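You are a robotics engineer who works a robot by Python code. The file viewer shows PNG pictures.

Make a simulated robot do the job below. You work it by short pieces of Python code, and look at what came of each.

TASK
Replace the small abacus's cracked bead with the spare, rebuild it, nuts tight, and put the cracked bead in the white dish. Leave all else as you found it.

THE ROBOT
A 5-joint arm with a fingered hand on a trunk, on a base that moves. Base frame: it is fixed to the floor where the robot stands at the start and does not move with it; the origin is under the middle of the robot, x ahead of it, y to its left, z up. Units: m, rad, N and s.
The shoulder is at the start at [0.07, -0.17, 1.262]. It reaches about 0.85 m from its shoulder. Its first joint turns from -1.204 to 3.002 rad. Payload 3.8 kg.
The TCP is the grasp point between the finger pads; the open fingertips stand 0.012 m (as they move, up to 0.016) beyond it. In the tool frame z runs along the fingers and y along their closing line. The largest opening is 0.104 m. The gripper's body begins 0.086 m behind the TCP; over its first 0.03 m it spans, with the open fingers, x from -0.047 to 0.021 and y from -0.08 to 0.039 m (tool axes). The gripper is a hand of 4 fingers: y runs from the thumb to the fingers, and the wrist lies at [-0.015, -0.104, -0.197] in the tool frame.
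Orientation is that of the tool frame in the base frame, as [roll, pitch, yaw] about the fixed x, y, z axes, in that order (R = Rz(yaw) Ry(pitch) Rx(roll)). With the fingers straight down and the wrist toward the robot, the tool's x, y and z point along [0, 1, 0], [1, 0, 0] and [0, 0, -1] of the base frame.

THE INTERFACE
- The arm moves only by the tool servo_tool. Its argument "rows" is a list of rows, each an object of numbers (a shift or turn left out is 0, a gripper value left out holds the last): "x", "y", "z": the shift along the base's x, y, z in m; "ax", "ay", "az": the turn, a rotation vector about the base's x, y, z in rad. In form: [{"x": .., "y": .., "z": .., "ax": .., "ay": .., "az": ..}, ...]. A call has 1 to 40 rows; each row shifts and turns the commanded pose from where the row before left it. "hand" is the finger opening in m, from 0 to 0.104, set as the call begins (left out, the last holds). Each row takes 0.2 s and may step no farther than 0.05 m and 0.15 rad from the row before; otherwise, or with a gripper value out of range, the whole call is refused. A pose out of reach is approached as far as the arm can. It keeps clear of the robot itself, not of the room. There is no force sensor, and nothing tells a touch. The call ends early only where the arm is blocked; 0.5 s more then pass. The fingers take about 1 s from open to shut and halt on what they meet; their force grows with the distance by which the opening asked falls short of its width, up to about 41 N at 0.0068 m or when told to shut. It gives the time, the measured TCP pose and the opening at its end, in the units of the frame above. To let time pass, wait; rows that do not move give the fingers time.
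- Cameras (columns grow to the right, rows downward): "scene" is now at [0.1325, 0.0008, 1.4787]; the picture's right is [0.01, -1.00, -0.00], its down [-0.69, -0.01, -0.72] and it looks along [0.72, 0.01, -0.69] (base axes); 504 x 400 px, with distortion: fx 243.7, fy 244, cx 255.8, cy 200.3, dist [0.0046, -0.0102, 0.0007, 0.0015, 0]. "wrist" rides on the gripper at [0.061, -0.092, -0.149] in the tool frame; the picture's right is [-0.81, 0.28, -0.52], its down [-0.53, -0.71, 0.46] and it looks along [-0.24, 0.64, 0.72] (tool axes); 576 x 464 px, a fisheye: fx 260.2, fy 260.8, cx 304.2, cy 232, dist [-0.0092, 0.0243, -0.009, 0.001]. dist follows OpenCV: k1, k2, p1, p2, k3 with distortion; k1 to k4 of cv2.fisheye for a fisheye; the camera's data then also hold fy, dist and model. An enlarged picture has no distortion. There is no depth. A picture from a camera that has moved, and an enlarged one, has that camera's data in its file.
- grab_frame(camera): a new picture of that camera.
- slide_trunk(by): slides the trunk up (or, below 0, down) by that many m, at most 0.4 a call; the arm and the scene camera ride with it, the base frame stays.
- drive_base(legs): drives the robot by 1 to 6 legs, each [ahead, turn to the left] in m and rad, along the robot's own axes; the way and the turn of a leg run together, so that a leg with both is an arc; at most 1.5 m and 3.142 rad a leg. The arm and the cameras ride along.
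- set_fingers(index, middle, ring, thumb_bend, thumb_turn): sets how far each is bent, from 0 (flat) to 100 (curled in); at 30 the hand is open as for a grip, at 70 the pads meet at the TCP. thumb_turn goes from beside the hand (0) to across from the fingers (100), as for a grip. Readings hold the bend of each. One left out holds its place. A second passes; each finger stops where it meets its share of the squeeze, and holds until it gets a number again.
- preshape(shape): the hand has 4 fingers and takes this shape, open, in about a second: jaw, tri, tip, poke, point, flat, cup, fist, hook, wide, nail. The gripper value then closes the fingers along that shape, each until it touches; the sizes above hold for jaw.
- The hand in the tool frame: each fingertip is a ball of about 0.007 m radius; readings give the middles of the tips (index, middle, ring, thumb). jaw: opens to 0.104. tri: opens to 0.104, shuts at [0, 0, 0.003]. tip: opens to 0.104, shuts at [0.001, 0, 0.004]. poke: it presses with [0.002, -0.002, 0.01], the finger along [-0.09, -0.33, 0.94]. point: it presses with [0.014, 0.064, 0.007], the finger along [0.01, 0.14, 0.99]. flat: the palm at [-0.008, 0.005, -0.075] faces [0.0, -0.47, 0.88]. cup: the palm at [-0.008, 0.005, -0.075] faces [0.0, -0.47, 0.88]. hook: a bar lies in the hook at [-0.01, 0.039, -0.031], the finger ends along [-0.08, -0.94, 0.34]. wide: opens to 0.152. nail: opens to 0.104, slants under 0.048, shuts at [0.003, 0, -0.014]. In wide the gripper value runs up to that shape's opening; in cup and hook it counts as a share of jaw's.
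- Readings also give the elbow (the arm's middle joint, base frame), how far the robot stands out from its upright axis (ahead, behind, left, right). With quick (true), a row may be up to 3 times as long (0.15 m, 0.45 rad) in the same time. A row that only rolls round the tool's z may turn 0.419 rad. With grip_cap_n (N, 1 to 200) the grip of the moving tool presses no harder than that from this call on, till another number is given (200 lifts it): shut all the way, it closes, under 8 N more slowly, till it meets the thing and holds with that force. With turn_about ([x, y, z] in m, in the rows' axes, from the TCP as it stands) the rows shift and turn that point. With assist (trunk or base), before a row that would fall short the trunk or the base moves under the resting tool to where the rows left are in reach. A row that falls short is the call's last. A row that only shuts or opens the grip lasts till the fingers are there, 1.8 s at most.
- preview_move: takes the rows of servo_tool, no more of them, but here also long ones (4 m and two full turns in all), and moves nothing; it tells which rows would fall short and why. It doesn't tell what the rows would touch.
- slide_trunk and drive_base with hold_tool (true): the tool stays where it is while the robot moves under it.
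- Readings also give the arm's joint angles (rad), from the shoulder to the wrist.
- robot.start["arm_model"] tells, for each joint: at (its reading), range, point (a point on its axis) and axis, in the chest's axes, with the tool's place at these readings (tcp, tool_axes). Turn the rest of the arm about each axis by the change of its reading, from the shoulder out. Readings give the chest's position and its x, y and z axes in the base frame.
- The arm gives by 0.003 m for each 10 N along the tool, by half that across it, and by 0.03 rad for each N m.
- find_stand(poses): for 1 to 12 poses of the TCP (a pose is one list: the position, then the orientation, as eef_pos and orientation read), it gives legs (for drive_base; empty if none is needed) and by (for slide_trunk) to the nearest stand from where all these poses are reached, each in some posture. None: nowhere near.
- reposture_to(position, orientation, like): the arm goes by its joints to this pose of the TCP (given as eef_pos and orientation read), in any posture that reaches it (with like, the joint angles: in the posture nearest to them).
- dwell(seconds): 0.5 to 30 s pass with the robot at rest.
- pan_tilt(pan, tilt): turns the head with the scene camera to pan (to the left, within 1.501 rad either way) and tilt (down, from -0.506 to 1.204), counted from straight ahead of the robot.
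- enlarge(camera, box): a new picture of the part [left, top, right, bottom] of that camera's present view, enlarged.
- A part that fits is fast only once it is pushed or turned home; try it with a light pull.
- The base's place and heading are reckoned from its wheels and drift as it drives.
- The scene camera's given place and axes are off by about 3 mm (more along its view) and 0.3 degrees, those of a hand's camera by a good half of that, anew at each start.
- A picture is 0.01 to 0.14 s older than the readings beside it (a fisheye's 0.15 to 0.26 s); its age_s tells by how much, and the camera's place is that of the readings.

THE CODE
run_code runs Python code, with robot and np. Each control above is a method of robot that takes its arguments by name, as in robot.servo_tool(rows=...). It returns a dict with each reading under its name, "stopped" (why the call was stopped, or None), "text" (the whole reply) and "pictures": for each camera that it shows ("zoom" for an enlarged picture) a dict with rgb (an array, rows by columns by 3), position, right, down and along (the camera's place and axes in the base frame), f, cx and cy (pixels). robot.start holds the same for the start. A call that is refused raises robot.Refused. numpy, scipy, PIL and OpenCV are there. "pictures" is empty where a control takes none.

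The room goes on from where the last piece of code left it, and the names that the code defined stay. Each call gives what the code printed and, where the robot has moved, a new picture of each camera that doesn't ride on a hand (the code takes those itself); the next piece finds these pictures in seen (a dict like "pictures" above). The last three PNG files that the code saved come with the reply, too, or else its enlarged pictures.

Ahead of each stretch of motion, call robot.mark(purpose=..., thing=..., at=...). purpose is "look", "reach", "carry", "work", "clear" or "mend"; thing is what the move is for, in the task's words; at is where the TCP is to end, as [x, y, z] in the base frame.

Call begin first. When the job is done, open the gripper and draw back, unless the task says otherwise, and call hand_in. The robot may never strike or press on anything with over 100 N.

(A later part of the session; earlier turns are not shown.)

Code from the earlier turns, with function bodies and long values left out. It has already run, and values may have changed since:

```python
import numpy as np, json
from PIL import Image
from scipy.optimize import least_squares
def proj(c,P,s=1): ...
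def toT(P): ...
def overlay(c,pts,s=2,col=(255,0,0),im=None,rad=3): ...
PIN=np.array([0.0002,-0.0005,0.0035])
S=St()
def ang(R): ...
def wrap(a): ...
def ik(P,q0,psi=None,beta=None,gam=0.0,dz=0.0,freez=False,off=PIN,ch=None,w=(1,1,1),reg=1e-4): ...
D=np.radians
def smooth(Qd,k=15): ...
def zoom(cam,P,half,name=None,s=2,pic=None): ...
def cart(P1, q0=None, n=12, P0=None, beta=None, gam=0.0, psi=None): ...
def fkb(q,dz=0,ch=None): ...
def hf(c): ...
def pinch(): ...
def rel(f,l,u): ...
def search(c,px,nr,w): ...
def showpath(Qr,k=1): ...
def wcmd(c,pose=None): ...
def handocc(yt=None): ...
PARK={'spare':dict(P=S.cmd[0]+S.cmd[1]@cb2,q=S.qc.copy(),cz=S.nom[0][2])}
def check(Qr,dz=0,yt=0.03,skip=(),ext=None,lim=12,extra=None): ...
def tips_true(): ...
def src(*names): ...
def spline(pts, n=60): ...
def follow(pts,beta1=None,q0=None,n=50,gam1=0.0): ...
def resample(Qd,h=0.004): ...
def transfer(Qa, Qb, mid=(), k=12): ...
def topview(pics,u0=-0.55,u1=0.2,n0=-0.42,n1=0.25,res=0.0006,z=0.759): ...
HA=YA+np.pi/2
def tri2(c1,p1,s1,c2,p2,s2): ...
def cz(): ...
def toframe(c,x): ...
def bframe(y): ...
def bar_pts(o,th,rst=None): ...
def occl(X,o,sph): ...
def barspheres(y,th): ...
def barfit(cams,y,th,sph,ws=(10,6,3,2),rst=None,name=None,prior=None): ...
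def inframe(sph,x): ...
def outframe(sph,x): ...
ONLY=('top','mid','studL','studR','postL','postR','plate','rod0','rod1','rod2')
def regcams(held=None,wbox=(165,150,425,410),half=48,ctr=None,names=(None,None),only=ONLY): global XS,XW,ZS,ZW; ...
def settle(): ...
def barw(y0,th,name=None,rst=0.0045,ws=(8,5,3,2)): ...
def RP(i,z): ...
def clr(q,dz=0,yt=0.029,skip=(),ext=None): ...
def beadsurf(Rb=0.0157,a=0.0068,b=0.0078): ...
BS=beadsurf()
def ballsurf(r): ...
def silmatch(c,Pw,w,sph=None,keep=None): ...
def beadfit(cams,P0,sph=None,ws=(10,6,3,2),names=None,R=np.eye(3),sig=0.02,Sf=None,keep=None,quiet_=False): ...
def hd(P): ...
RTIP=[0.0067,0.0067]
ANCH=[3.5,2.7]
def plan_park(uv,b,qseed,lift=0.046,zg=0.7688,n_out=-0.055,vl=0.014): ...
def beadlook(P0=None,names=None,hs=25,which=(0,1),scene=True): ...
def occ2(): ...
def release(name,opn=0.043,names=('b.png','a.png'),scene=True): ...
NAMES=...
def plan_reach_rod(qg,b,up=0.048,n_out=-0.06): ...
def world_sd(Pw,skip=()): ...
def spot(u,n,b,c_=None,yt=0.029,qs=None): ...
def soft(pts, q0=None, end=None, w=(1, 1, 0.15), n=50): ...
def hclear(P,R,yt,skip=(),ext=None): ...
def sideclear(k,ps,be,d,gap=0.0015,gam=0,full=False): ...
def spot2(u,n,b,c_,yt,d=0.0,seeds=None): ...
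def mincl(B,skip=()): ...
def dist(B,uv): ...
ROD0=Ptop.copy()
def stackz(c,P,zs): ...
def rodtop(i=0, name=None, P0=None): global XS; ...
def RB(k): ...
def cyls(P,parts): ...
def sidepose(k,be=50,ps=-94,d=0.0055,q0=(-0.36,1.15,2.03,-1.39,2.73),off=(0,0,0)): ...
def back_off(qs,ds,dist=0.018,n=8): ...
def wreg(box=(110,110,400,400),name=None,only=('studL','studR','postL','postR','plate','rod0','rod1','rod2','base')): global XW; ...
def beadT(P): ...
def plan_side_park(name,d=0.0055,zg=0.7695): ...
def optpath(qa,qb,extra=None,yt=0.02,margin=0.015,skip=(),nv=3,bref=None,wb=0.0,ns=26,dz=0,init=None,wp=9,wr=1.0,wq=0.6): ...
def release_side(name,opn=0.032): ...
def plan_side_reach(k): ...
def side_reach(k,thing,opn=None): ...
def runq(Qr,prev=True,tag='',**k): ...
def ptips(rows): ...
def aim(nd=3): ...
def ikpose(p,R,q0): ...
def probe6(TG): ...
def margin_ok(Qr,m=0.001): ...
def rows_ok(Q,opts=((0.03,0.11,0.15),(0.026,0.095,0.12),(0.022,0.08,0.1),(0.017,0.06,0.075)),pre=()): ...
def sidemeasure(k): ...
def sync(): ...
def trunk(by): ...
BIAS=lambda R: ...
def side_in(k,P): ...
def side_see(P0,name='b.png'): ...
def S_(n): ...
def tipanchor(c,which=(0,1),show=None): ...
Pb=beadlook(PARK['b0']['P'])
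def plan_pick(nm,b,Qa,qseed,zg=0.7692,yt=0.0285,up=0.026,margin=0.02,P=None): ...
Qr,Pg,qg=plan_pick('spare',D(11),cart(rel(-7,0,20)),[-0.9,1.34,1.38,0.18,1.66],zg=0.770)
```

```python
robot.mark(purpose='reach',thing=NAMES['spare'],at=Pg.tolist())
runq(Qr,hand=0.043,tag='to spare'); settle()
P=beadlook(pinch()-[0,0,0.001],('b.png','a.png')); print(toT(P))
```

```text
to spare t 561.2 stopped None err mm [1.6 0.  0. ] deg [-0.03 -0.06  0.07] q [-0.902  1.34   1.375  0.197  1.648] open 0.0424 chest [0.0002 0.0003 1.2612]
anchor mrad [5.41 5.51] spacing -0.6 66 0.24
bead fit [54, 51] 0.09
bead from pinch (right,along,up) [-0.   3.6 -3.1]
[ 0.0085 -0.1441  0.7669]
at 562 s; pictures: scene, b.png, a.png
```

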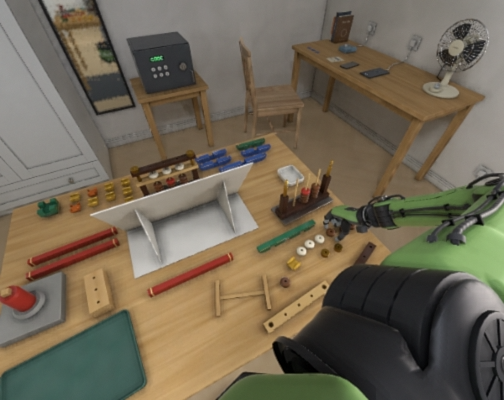

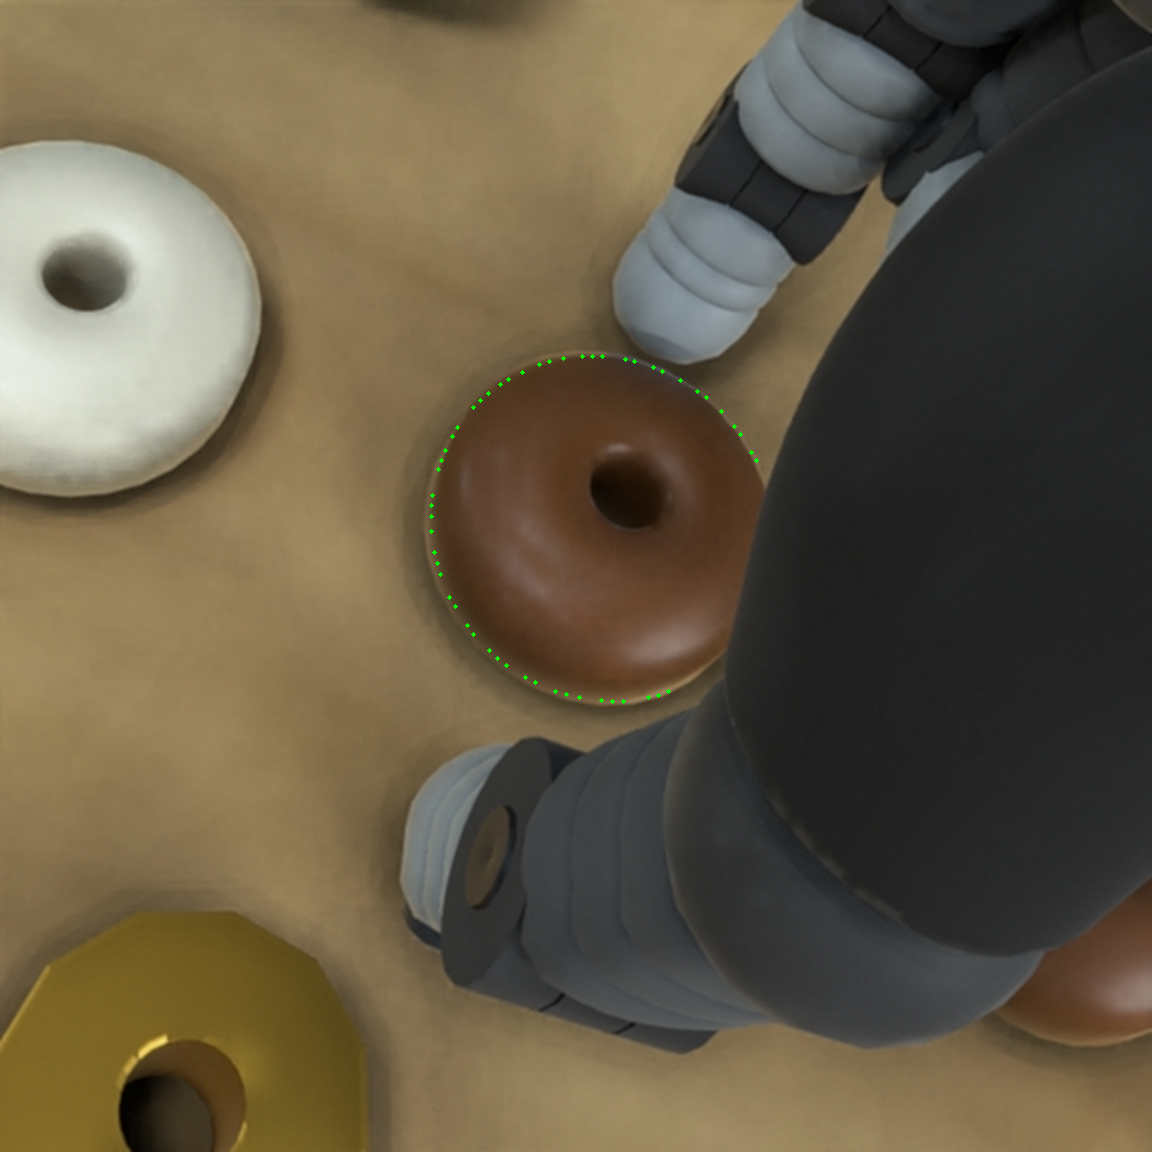

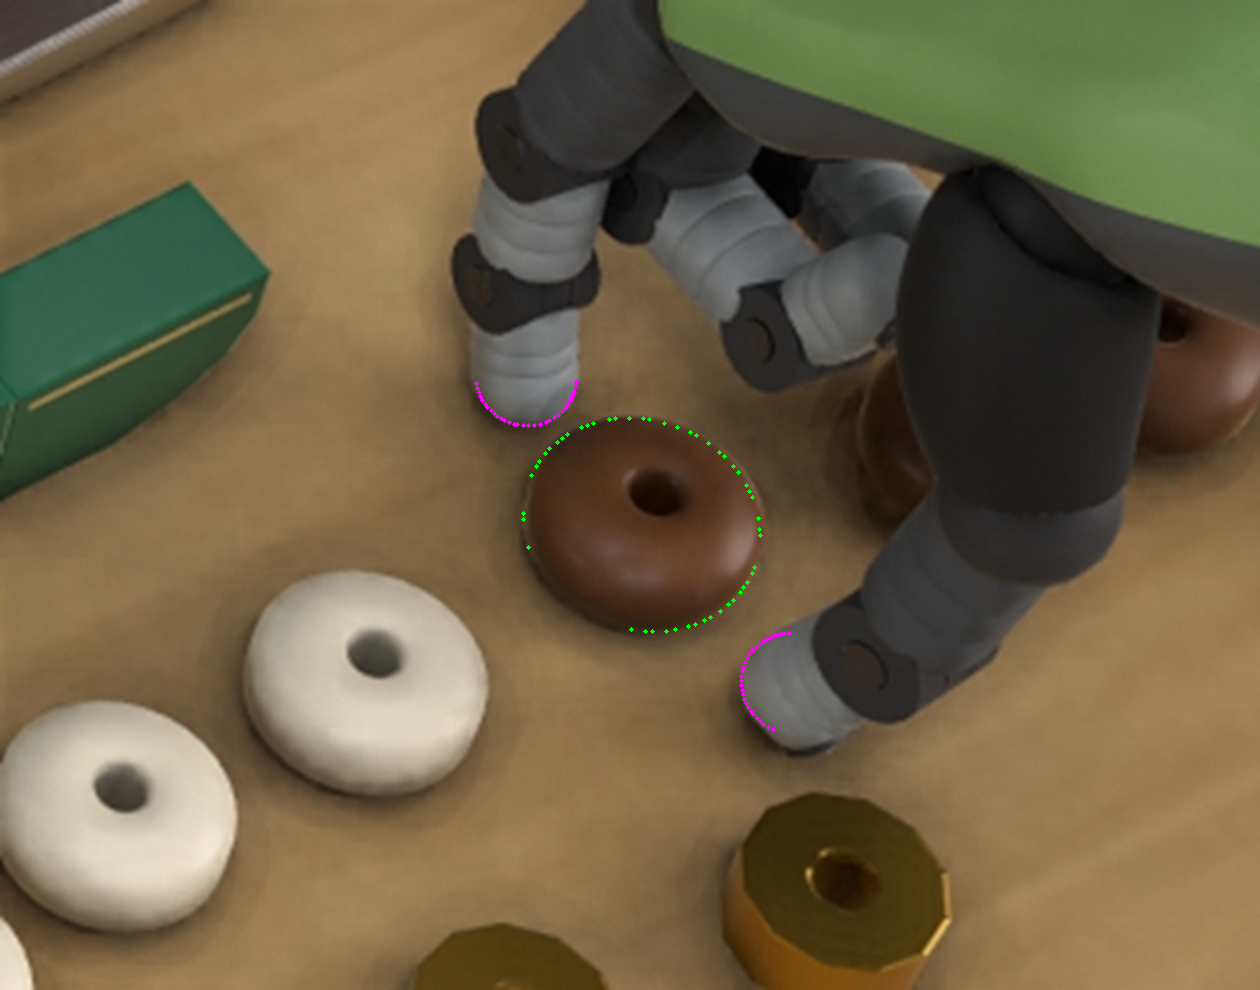

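```python
def hmove(r,a,u):
    y_=S.cmd[1][:,1]*[1,1,0]; y_/=np.linalg.norm(y_); x_=np.cross(y_,[0,0,1.]); return pinch()+(r*x_+a*y_+np.array([0,0,u]))/1000
def closeon(r,a,u,cap=5,b=None):
    b=ang(S.cmd[1])[1] if b is None else b
    Q=cart(hmove(r,a,u),beta=b,n=2); runq([Q[-1]]*4,hand=0,grip_cap_n=cap,tag='close'); settle(); print(S.tips[[0,3]].tolist())
closeon(0,2.3,-1.4)
P=beadlook(pinch()-[0,0,0.0005],('b.png','a.png')); print(toT(P))
```

```text
close t 562.9 stopped None err mm [2.2 0.4 0.7] deg [-0.06 -0.22 -0.13] q [-0.894  1.335  1.391  0.152  1.679] open 0.0276 chest [0.0001 0.0003 1.2611]
[[0.0001, 0.0182, 0.0036], [-0.0002, -0.0222, 0.0033]]
anchor mrad [4.05 3.05] spacing 0.08 51 0.47
bead fit [30, 30] 0.1
bead from pinch (right,along,up) [-1.1 -1.5 -1.1]
[ 0.0072 -0.1467  0.7675]
at 563 s; pictures: scene, b.png, a.png
```

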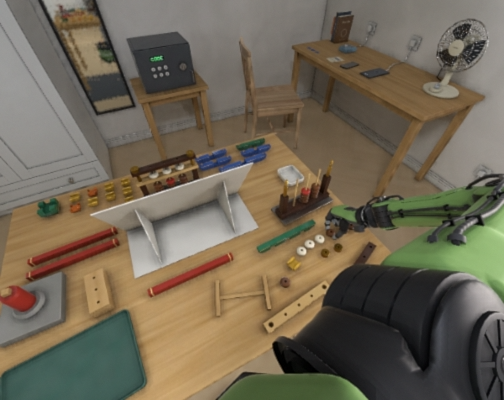

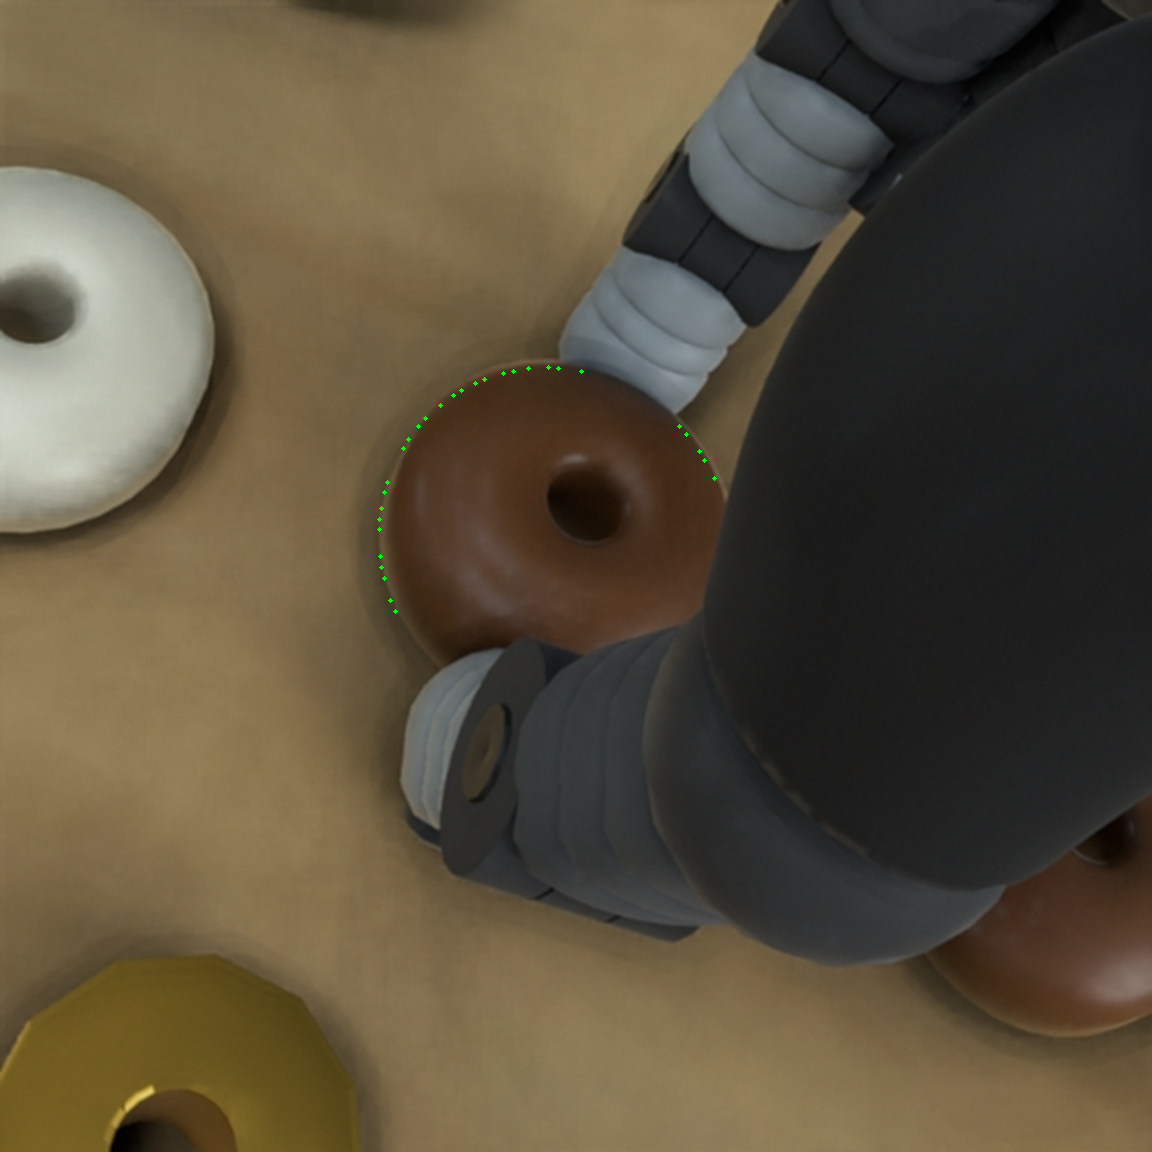

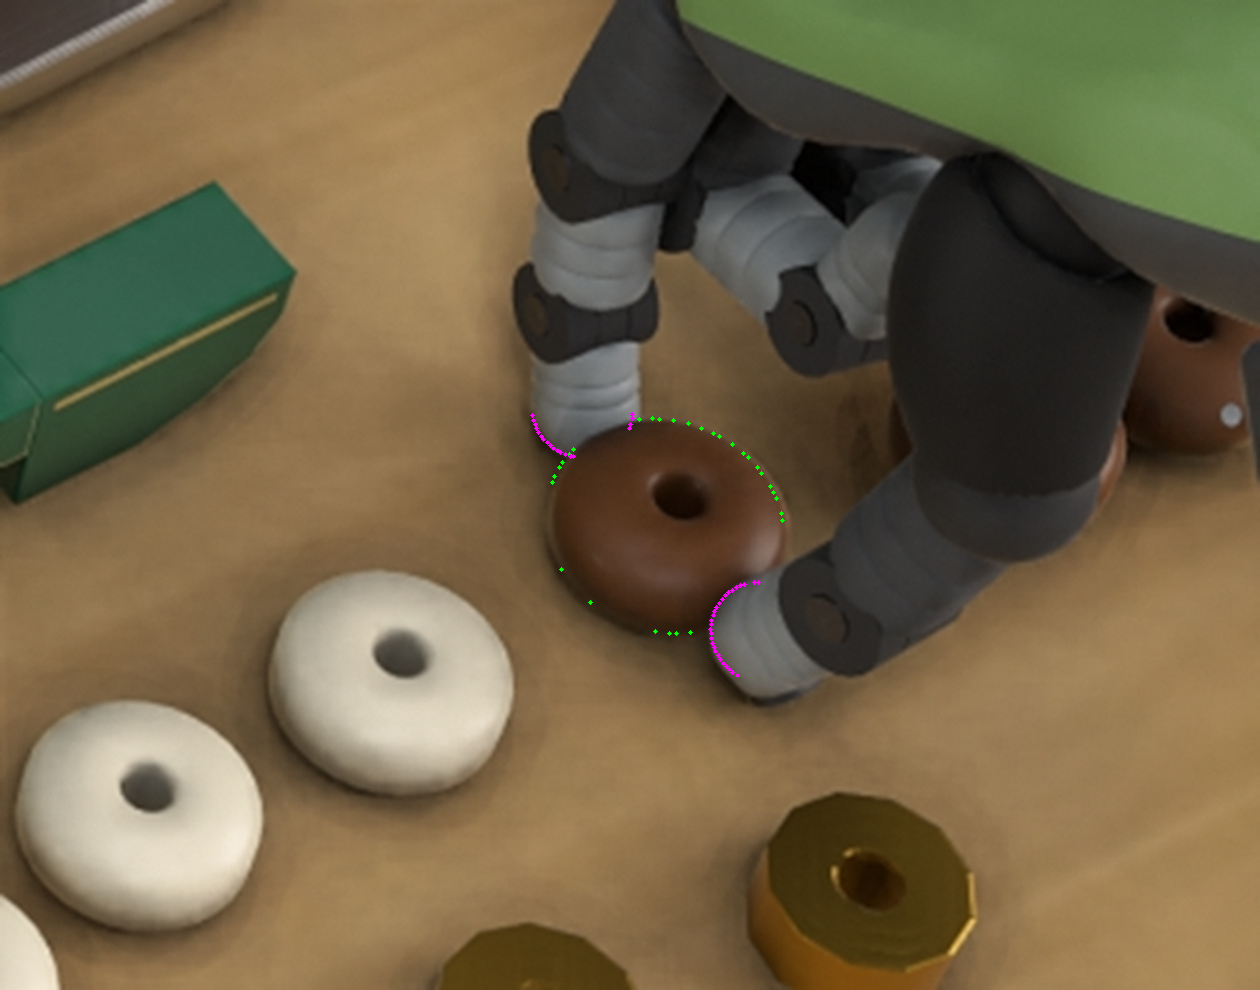

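```python
def held_off(r=-0.5):
    # bead centre in the tool frame
    return np.array([PIN[0]+r/1000,(S.tips[0,1]+S.tips[3,1])/2,PIN[2]+0.0005])
def plan_thread(Ptop,b,qseed,off,hz=0.0145,up=0.022,margin=0.018,out=0.026):
    Pg=np.r_[Ptop[:2],Ptop[2]+hz]; qg,_,e=ik(Pg,np.array(qseed),beta=b,off=off); assert e<1e-3,e
    p_,R_=fkb(qg); Pp=p_+R_@PIN
    ex=beadT(S.cmd[0]+S.cmd[1]@off)
    Qa=cart(pinch()+[0,0,out],beta=ang(S.cmd[1])[1]+D(4)); Qb=cart(Pp+[0,0,0.010],q0=qg,beta=b)[::-1]
    Qm=optpath(Qa[-1],Qb[0],ex,0.0205,margin=margin,bref=b,wb=0.05)
    Q=smooth(resample(np.r_[Qa,Qm,Qb]),8); Qr=rows_ok(Q); showpath(Qr,3); check(Q[::2],yt=0.0205,extra=ex,lim=15); return Qr,Pp,qg
SP0=PARK.pop('spare')
off=held_off(); print(off)
Qr,Pp,qg=plan_thread(ROD0,D(11),[-0.86,1.89,1.22,0.69,1.8],off)
```

```text
[-0.0003 -0.002   0.004 ]
rows 12
[ 0.008 -0.145  0.774] [-3. 12.  0.] [-0.9   1.36  1.36  0.23  1.66]
[ 0.005 -0.119  0.824] [11. 16. -1.] [-0.91  1.49  1.23  0.57  1.66]
[-0.004 -0.068  0.891] [19. 17. -2.] [-0.87  1.66  1.16  0.76  1.72]
[-0.024 -0.014  0.949] [26. 14. -2.] [-0.84  1.82  1.14  0.8   1.77]
[-0.044  0.003  0.941] [24. 11.  0.] [-0.86  1.89  1.23  0.65  1.82]
clearance {'rod0': (9.4, 109), 'table': (0.0, 0)} of 110
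at 563 s; pictures: scene
```

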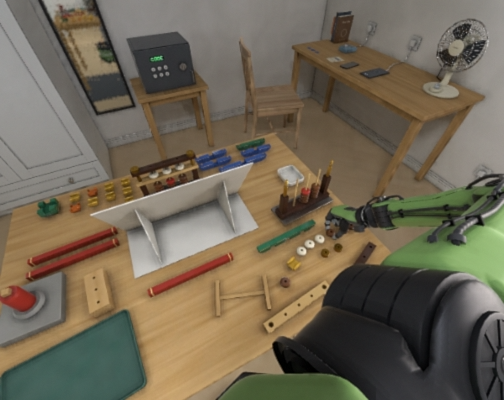

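```python
robot.mark(purpose='carry',thing=NAMES['spare'],at=np.r_[Pp[:2],0.85].tolist())
runq(Qr,tag='over rod'); settle()
print(ONLY); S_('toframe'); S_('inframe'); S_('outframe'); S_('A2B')
Zw=zoom('wrist',pinch()-[0,0,0.012],70,'b.png',2); Zs=zoom('scene',pinch()-[0,0,0.012],20,'a.png',2)
```

```text
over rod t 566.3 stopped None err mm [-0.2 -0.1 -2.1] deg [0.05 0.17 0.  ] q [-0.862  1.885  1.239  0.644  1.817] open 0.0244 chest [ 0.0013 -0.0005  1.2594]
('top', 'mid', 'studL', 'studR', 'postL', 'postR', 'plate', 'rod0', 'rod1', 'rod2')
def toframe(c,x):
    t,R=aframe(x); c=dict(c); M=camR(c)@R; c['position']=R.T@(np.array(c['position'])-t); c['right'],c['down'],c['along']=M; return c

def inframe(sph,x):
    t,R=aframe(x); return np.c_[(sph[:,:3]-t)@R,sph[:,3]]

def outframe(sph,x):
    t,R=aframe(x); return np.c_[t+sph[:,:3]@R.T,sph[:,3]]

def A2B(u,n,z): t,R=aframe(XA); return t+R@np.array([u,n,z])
at 567 s; pictures: scene, b.png, a.png
```

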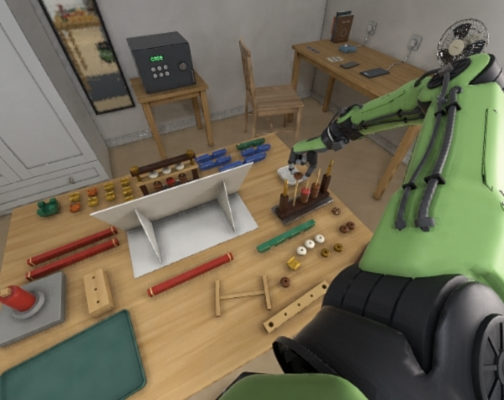

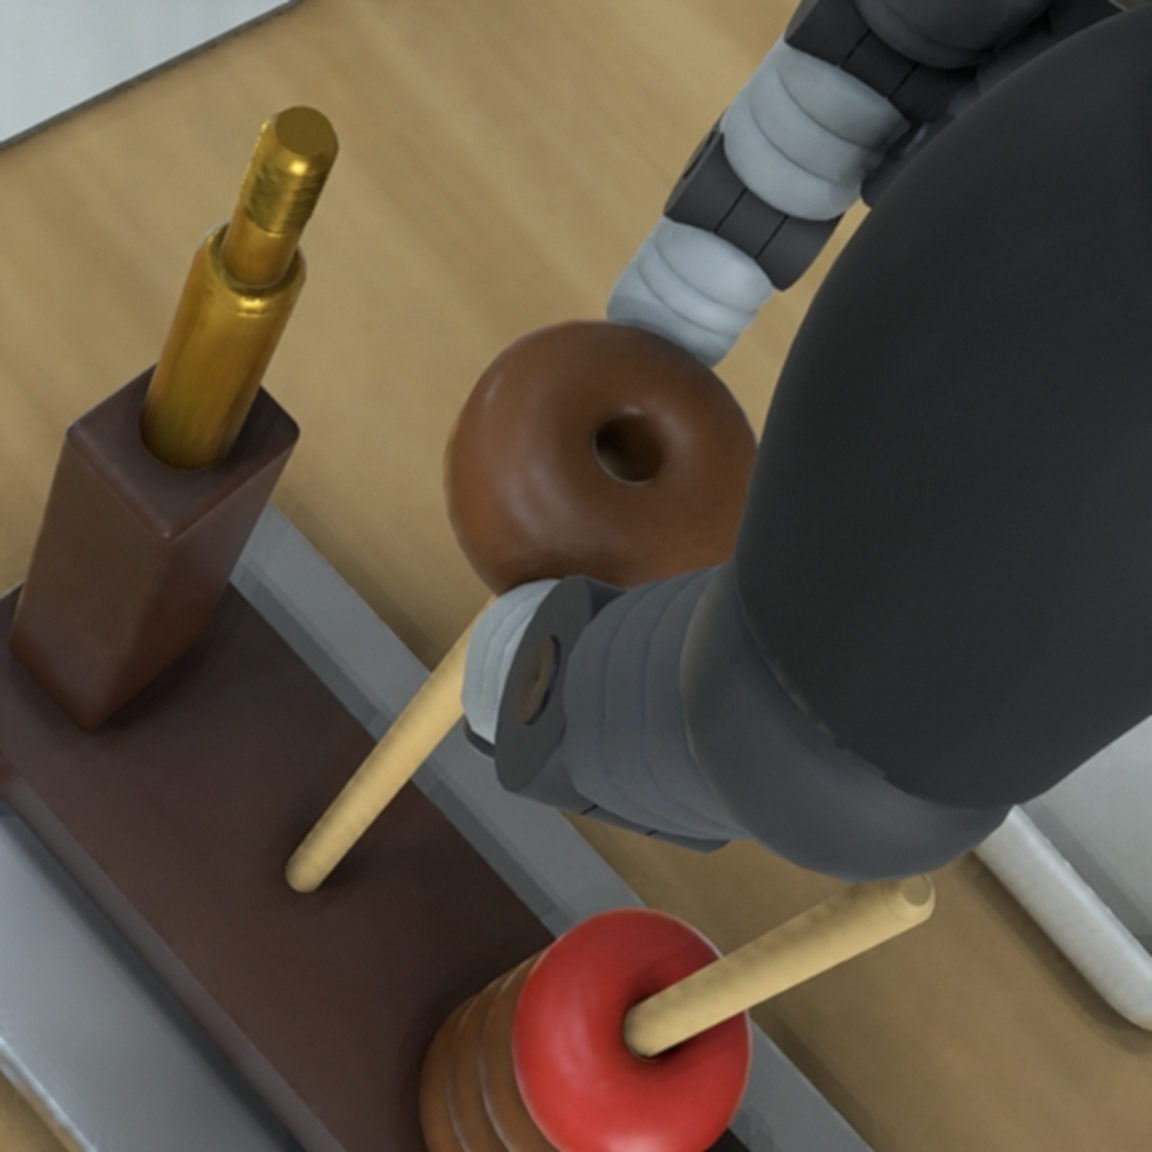

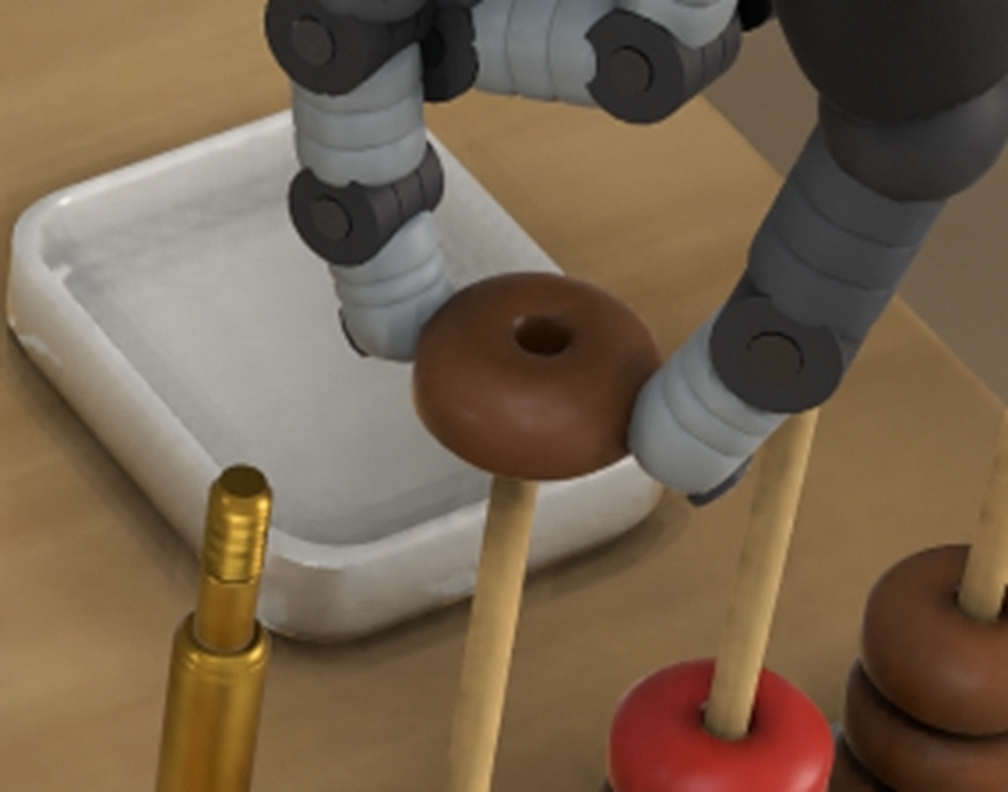

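```python
def rodline(c,Ptop,z0,z1,sph,r=0.003,ws=(14,6,3,2)):
    # lateral offset (m, along lat) of the rod's axis at its top, and slope, in this view
    v=Ptop-np.array(c['position']); lat=np.cross(v,[0,0,1.]); lat/=np.linalg.norm(lat); zs=np.linspace(z0,z1,40); sc=c['f']/np.linalg.norm(v)/1000
    best=None
    for a0 in (-0.004,-0.002,0,0.002,0.004):
        x=np.array([a0,0.,r])
        for w in (1.0,0.6,0.35):
            Ms=[]
            for sg in (1,-1):
                X=np.c_[np.tile(Ptop[:2],(40,1)),zs]; Xe=X+np.outer(x[0]+x[1]*(zs-Ptop[2])+sg*x[2],lat); px=proj(c,Xe); tg=proj(c,Xe+[0,0,1e-4])-px; tg/=np.linalg.norm(tg,axis=1,keepdims=True); nr=np.c_[-tg[:,1],tg[:,0]]
                m,ok=search(c,px,nr,max(1.5,w*sc*1.5)); ok&=occl(Xe,np.array(c['position']),sph); Ms.append((sg,X[ok],m[ok],nr[ok]))
            f=lambda y:np.concatenate([((proj(c,X+np.outer(y[0]+y[1]*(X[:,2]-Ptop[2])+sg*y[2],lat))-m)*nr).sum(1)/sc for sg,X,m,nr in Ms if len(X)]+[[(y[2]-r)*3000,y[1]*20]])
            s_=least_squares(f,x,x_scale=[0.001,0.01,0.001],loss='soft_l1',f_scale=0.1); x=s_.x
        score=(np.abs(s_.fun[:-2])<0.15).sum()
        if best is None or score>best[0]: best=(score,x,np.concatenate([X+np.outer(x[0]+x[1]*(X[:,2]-Ptop[2])+sg*x[2],lat) for sg,X,m,nr in Ms]))
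    return lat,best
def beadview(c,P0,sph):
    # the bead's centre in one view, at the known range
    best=None; v=P0-np.array(c['position']); v/=np.linalg.norm(v); e1=np.cross(v,[0,0,1.]); e1/=np.linalg.norm(e1); e2=np.cross(v,e1); sc=c['f']/np.linalg.norm(P0-c['position'])/1000
    for d0 in [(0,0),(2,0),(-2,0),(0,2),(0,-2),(4,0),(-4,0),(0,4),(0,-4),(2,2),(-2,2),(2,-2),(-2,-2)]:
        x=np.r_[np.array(d0)/1000,0]
        Pc=lambda x:P0+x[0]*e1+x[1]*e2
        for w in (1.2,0.7,0.4):
            s2=sph.copy(); s2[:,:3]+=Pc(x)-P0
            i,m,n=silmatch(c,Pc(x)+BS*(1+x[2]),max(1.5,w*sc),s2)
            if len(i)<8: break
            s_=least_squares(lambda y:np.r_[((proj(c,Pc(y)+BS[i]*(1+y[2]))-m)*n).sum(1)/sc,y[2]*30],x,x_scale=[0.001,0.001,0.01],loss='soft_l1',f_scale=0.12); x=s_.x
        else:
            score=(np.abs(s_.fun[:-1])<0.2).sum()
            if best is None or score>best[0]: best=(score,Pc(x),x[2],Pc(x)+BS[i]*(1+x[2]))
    return best
def threadlook(Ptop,z0=0.86,names=('b.png','a.png'),off=None):
    P0=S.cmd[0]+S.cmd[1]@(held_off() if off is None else off); ctr=np.r_[Ptop[:2],P0[2]-0.015]
    cams=[wcmd(zoom('wrist',ctr,70)),zoom('scene',ctr,24)]; A=[];b=[]
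    ho=occ2(); 
    for c,nm in zip(cams,names):
        sc_,Pb,s,pts=beadview(c,P0,ho); sph=np.r_[handocc(),[[*P0,0.016]]]; sph[:,:3]+=Pb-P0
        lat,(n_,x,rp)=rodline(c,Ptop,z0,min(Ptop[2]-0.006,P0[2]-0.008),sph)
        d=(Pb-np.r_[Ptop[:2],Pb[2]])@lat-(x[0]+x[1]*min(0,Pb[2]-Ptop[2])); A.append(lat[:2]); b.append(d)
        print(f'bead {sc_} pts size {s:+.3f} shift {((Pb-P0)*1000).round(1)}; rod {n_} pts off {x[0]*1000:.1f} lean {np.degrees(x[1]):.2f} r {x[2]*1000:.2f}; bead-rod {d*1000:.2f} along {lat[:2].round(2)}')
        if nm: im=overlay(c,pts,2,(0,255,0),rad=2); im=overlay(c,rp,2,(255,0,255),im=im,rad=1); Image.fromarray(im).save(nm)
    d=np.linalg.solve(np.array(A),np.array(b)); print('bead from rod, base mm',(d*1000).round(2)); return np.r_[d,0]
print(S.tips[[0,3]],S.open)
d=threadlook(ROD0)
```

```text
[[ 0.0001  0.0182  0.0036]
 [-0.0002 -0.0222  0.0033]] 0.0244
bead 32 pts size -0.003 shift [-1.1  1.  -0. ]; rod 28 pts off -0.2 lean -0.35 r 2.98; bead-rod -1.32 along [ 0.7  -0.71]
bead 45 pts size -0.021 shift [-2.9 -1.5 -3.1]; rod 58 pts off 1.6 lean -0.66 r 3.02; bead-rod 0.13 along [-0.09 -1.  ]
bead from rod, base mm [-1.84  0.03]
at 567 s; pictures: b.png, a.png
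```

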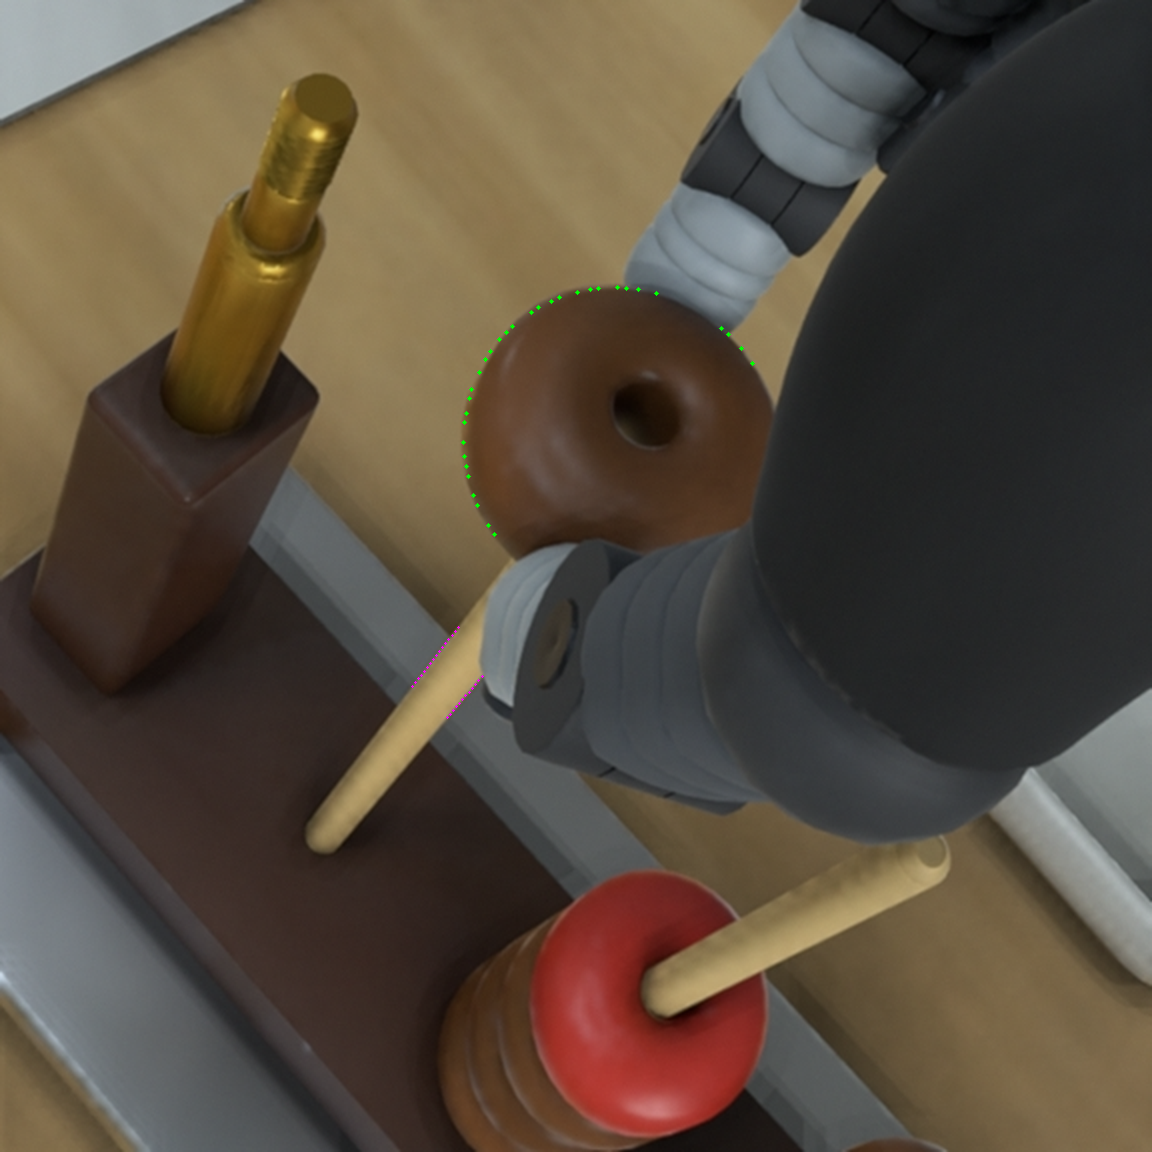

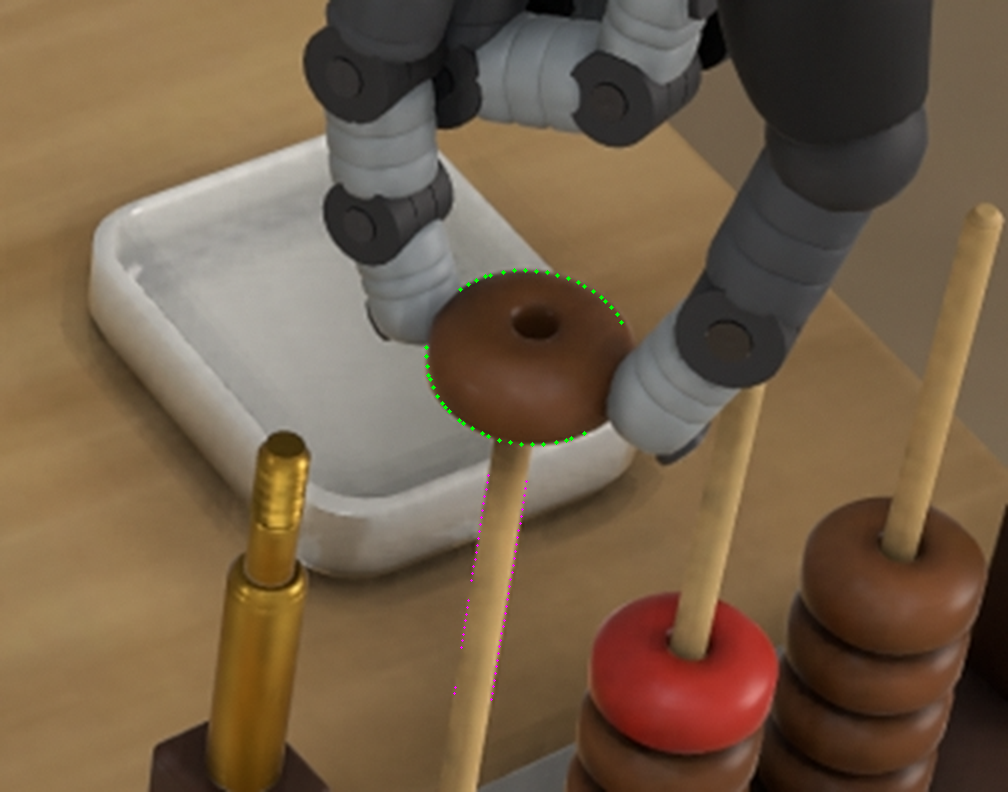

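```python
def beadview(c,P0,sph,ws=150):
    best=None; v=P0-np.array(c['position']); v/=np.linalg.norm(v); e1=np.cross(v,[0,0,1.]); e1/=np.linalg.norm(e1); e2=np.cross(v,e1); sc=c['f']/np.linalg.norm(P0-c['position'])/1000
    for d0 in [(0,0),(2,0),(-2,0),(0,2),(0,-2),(4,0),(-4,0),(0,4),(0,-4),(2,2),(-2,2),(2,-2),(-2,-2),(3,4),(-3,4)]:
        x=np.r_[np.array(d0)/1000,0]
        Pc=lambda x:P0+x[0]*e1+x[1]*e2
        for w in (1.2,0.7,0.4):
            s2=sph.copy(); s2[:,:3]+=Pc(x)-P0
            i,m,n=silmatch(c,Pc(x)+BS*(1+x[2]),max(1.5,w*sc),s2)
            if len(i)<8: break
            s_=least_squares(lambda y:np.r_[((proj(c,Pc(y)+BS[i]*(1+y[2]))-m)*n).sum(1)/sc,y[2]*ws],x,x_scale=[0.001,0.001,0.01],loss='soft_l1',f_scale=0.12); x=s_.x
        else:
            score=(np.abs(s_.fun[:-1])<0.25).sum()
            if best is None or score>best[0]: best=(score,Pc(x),x[2],Pc(x)+BS[i]*(1+x[2]))
    return best
def threadlook(Ptop,z0=0.86,names=('b.png','a.png'),off=None,hs=30):
    P0=S.cmd[0]+S.cmd[1]@(held_off() if off is None else off); ctr=np.r_[Ptop[:2],P0[2]-0.025]
    cams=[wcmd(zoom('wrist',ctr,70)),zoom('scene',ctr-[0,0,0.015],hs)]; A=[];b=[]
    ho=occ2(); ho[:,3]-=0.001
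    for c,nm in zip(cams,names):
        sc_,Pb,s,pts=beadview(c,P0,ho); sph=np.r_[handocc(),[[*P0,0.016]]]; sph[:,:3]+=Pb-P0
        lat,(n_,x,rp)=rodline(c,Ptop,z0,min(Ptop[2]-0.006,P0[2]-0.008),sph)
        d=(Pb-np.r_[Ptop[:2],Pb[2]])@lat-(x[0]+x[1]*min(0,Pb[2]-Ptop[2])); A.append(lat[:2]); b.append(d)
        print(f'bead {sc_} pts size {s:+.3f} shift {((Pb-P0)*1000).round(1)}; rod {n_} pts off {x[0]*1000:.1f} lean {np.degrees(x[1]):.2f} r {x[2]*1000:.2f}; bead-rod {d*1000:.2f} along {lat[:2].round(2)}')
        if nm: im=overlay(c,pts,2,(0,255,0),rad=2); im=overlay(c,rp,2,(255,0,255),im=im,rad=1); Image.fromarray(im).save(nm)
    d=np.linalg.solve(np.array(A),np.array(b)); print('bead from rod, base mm',(d*1000).round(2)); return np.r_[d,0]
d=threadlook(ROD0,0.80)
```

```text
bead 38 pts size -0.000 shift [-1.2  1.  -0.1]; rod 54 pts off -0.4 lean -0.52 r 3.01; bead-rod -1.17 along [ 0.7  -0.71]
bead 49 pts size -0.017 shift [-3.  -1.7 -3.1]; rod 69 pts off 1.8 lean -0.69 r 3.03; bead-rod 0.17 along [-0.09 -1.  ]
bead from rod, base mm [-1.68 -0.02]
at 567 s; pictures: b.png, a.png
```

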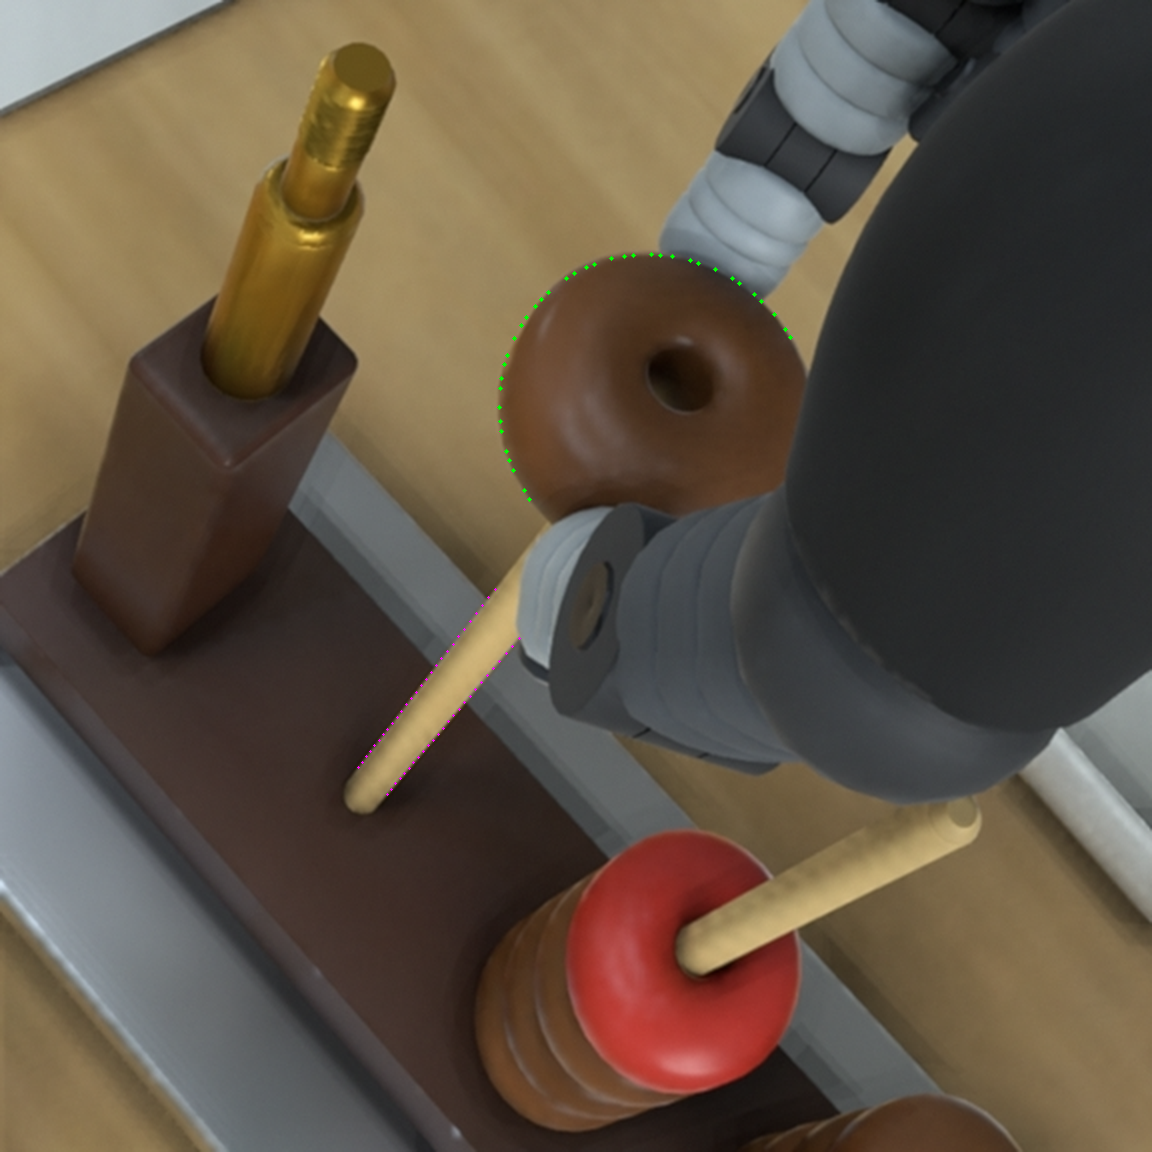

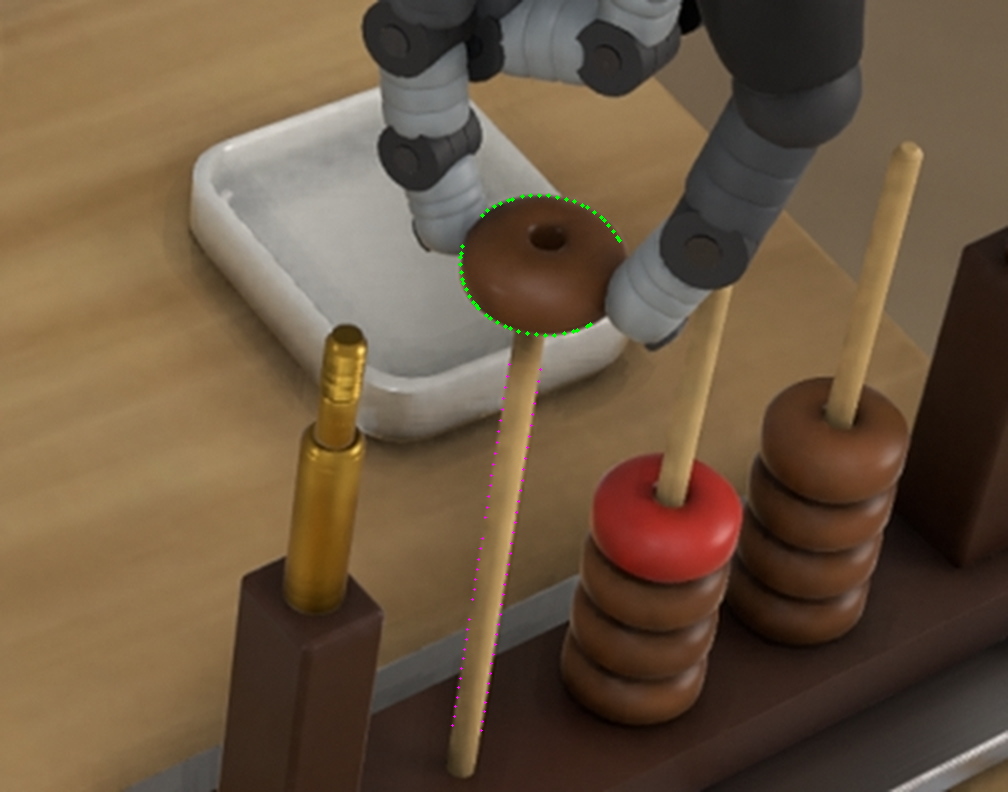

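```python
Q=cart(pinch()+[0.00185,0.0002,-0.003],beta=D(11),n=4); runq([Q[2],Q[4]],tag='align')
trunk(-0.020); settle()
print(pinch(),S.tips[[0,3]])
Zw=zoom('wrist',pinch()-[0,0,0.012],70,'b.png',2); Zs=zoom('scene',pinch()-[0,0,0.012],20,'a.png',2)
```

```text
align t 567.7 stopped None err mm [ 1.4  1.6 -0.6] deg [ 0.27  0.18 -0.16] q [-0.86   1.88   1.25   0.611  1.843] open 0.0244 chest [0.0005 0.     1.259 ]
trunk (aim moved [-0.2  0.6 -0.7]) t 568.4 stopped None err mm [ 1.2  0.2 -0.5] deg [ 0.11  0.14 -0.19] q [-0.86   1.88   1.25   0.611  1.843] open 0.023 chest [ 0.0015 -0.0011  1.2408]
[ 0.6996 -0.0008  0.9177] [[ 0.001   0.0185  0.0041]
 [-0.0002 -0.0222  0.0033]]
at 569 s; pictures: scene, b.png, a.png
```

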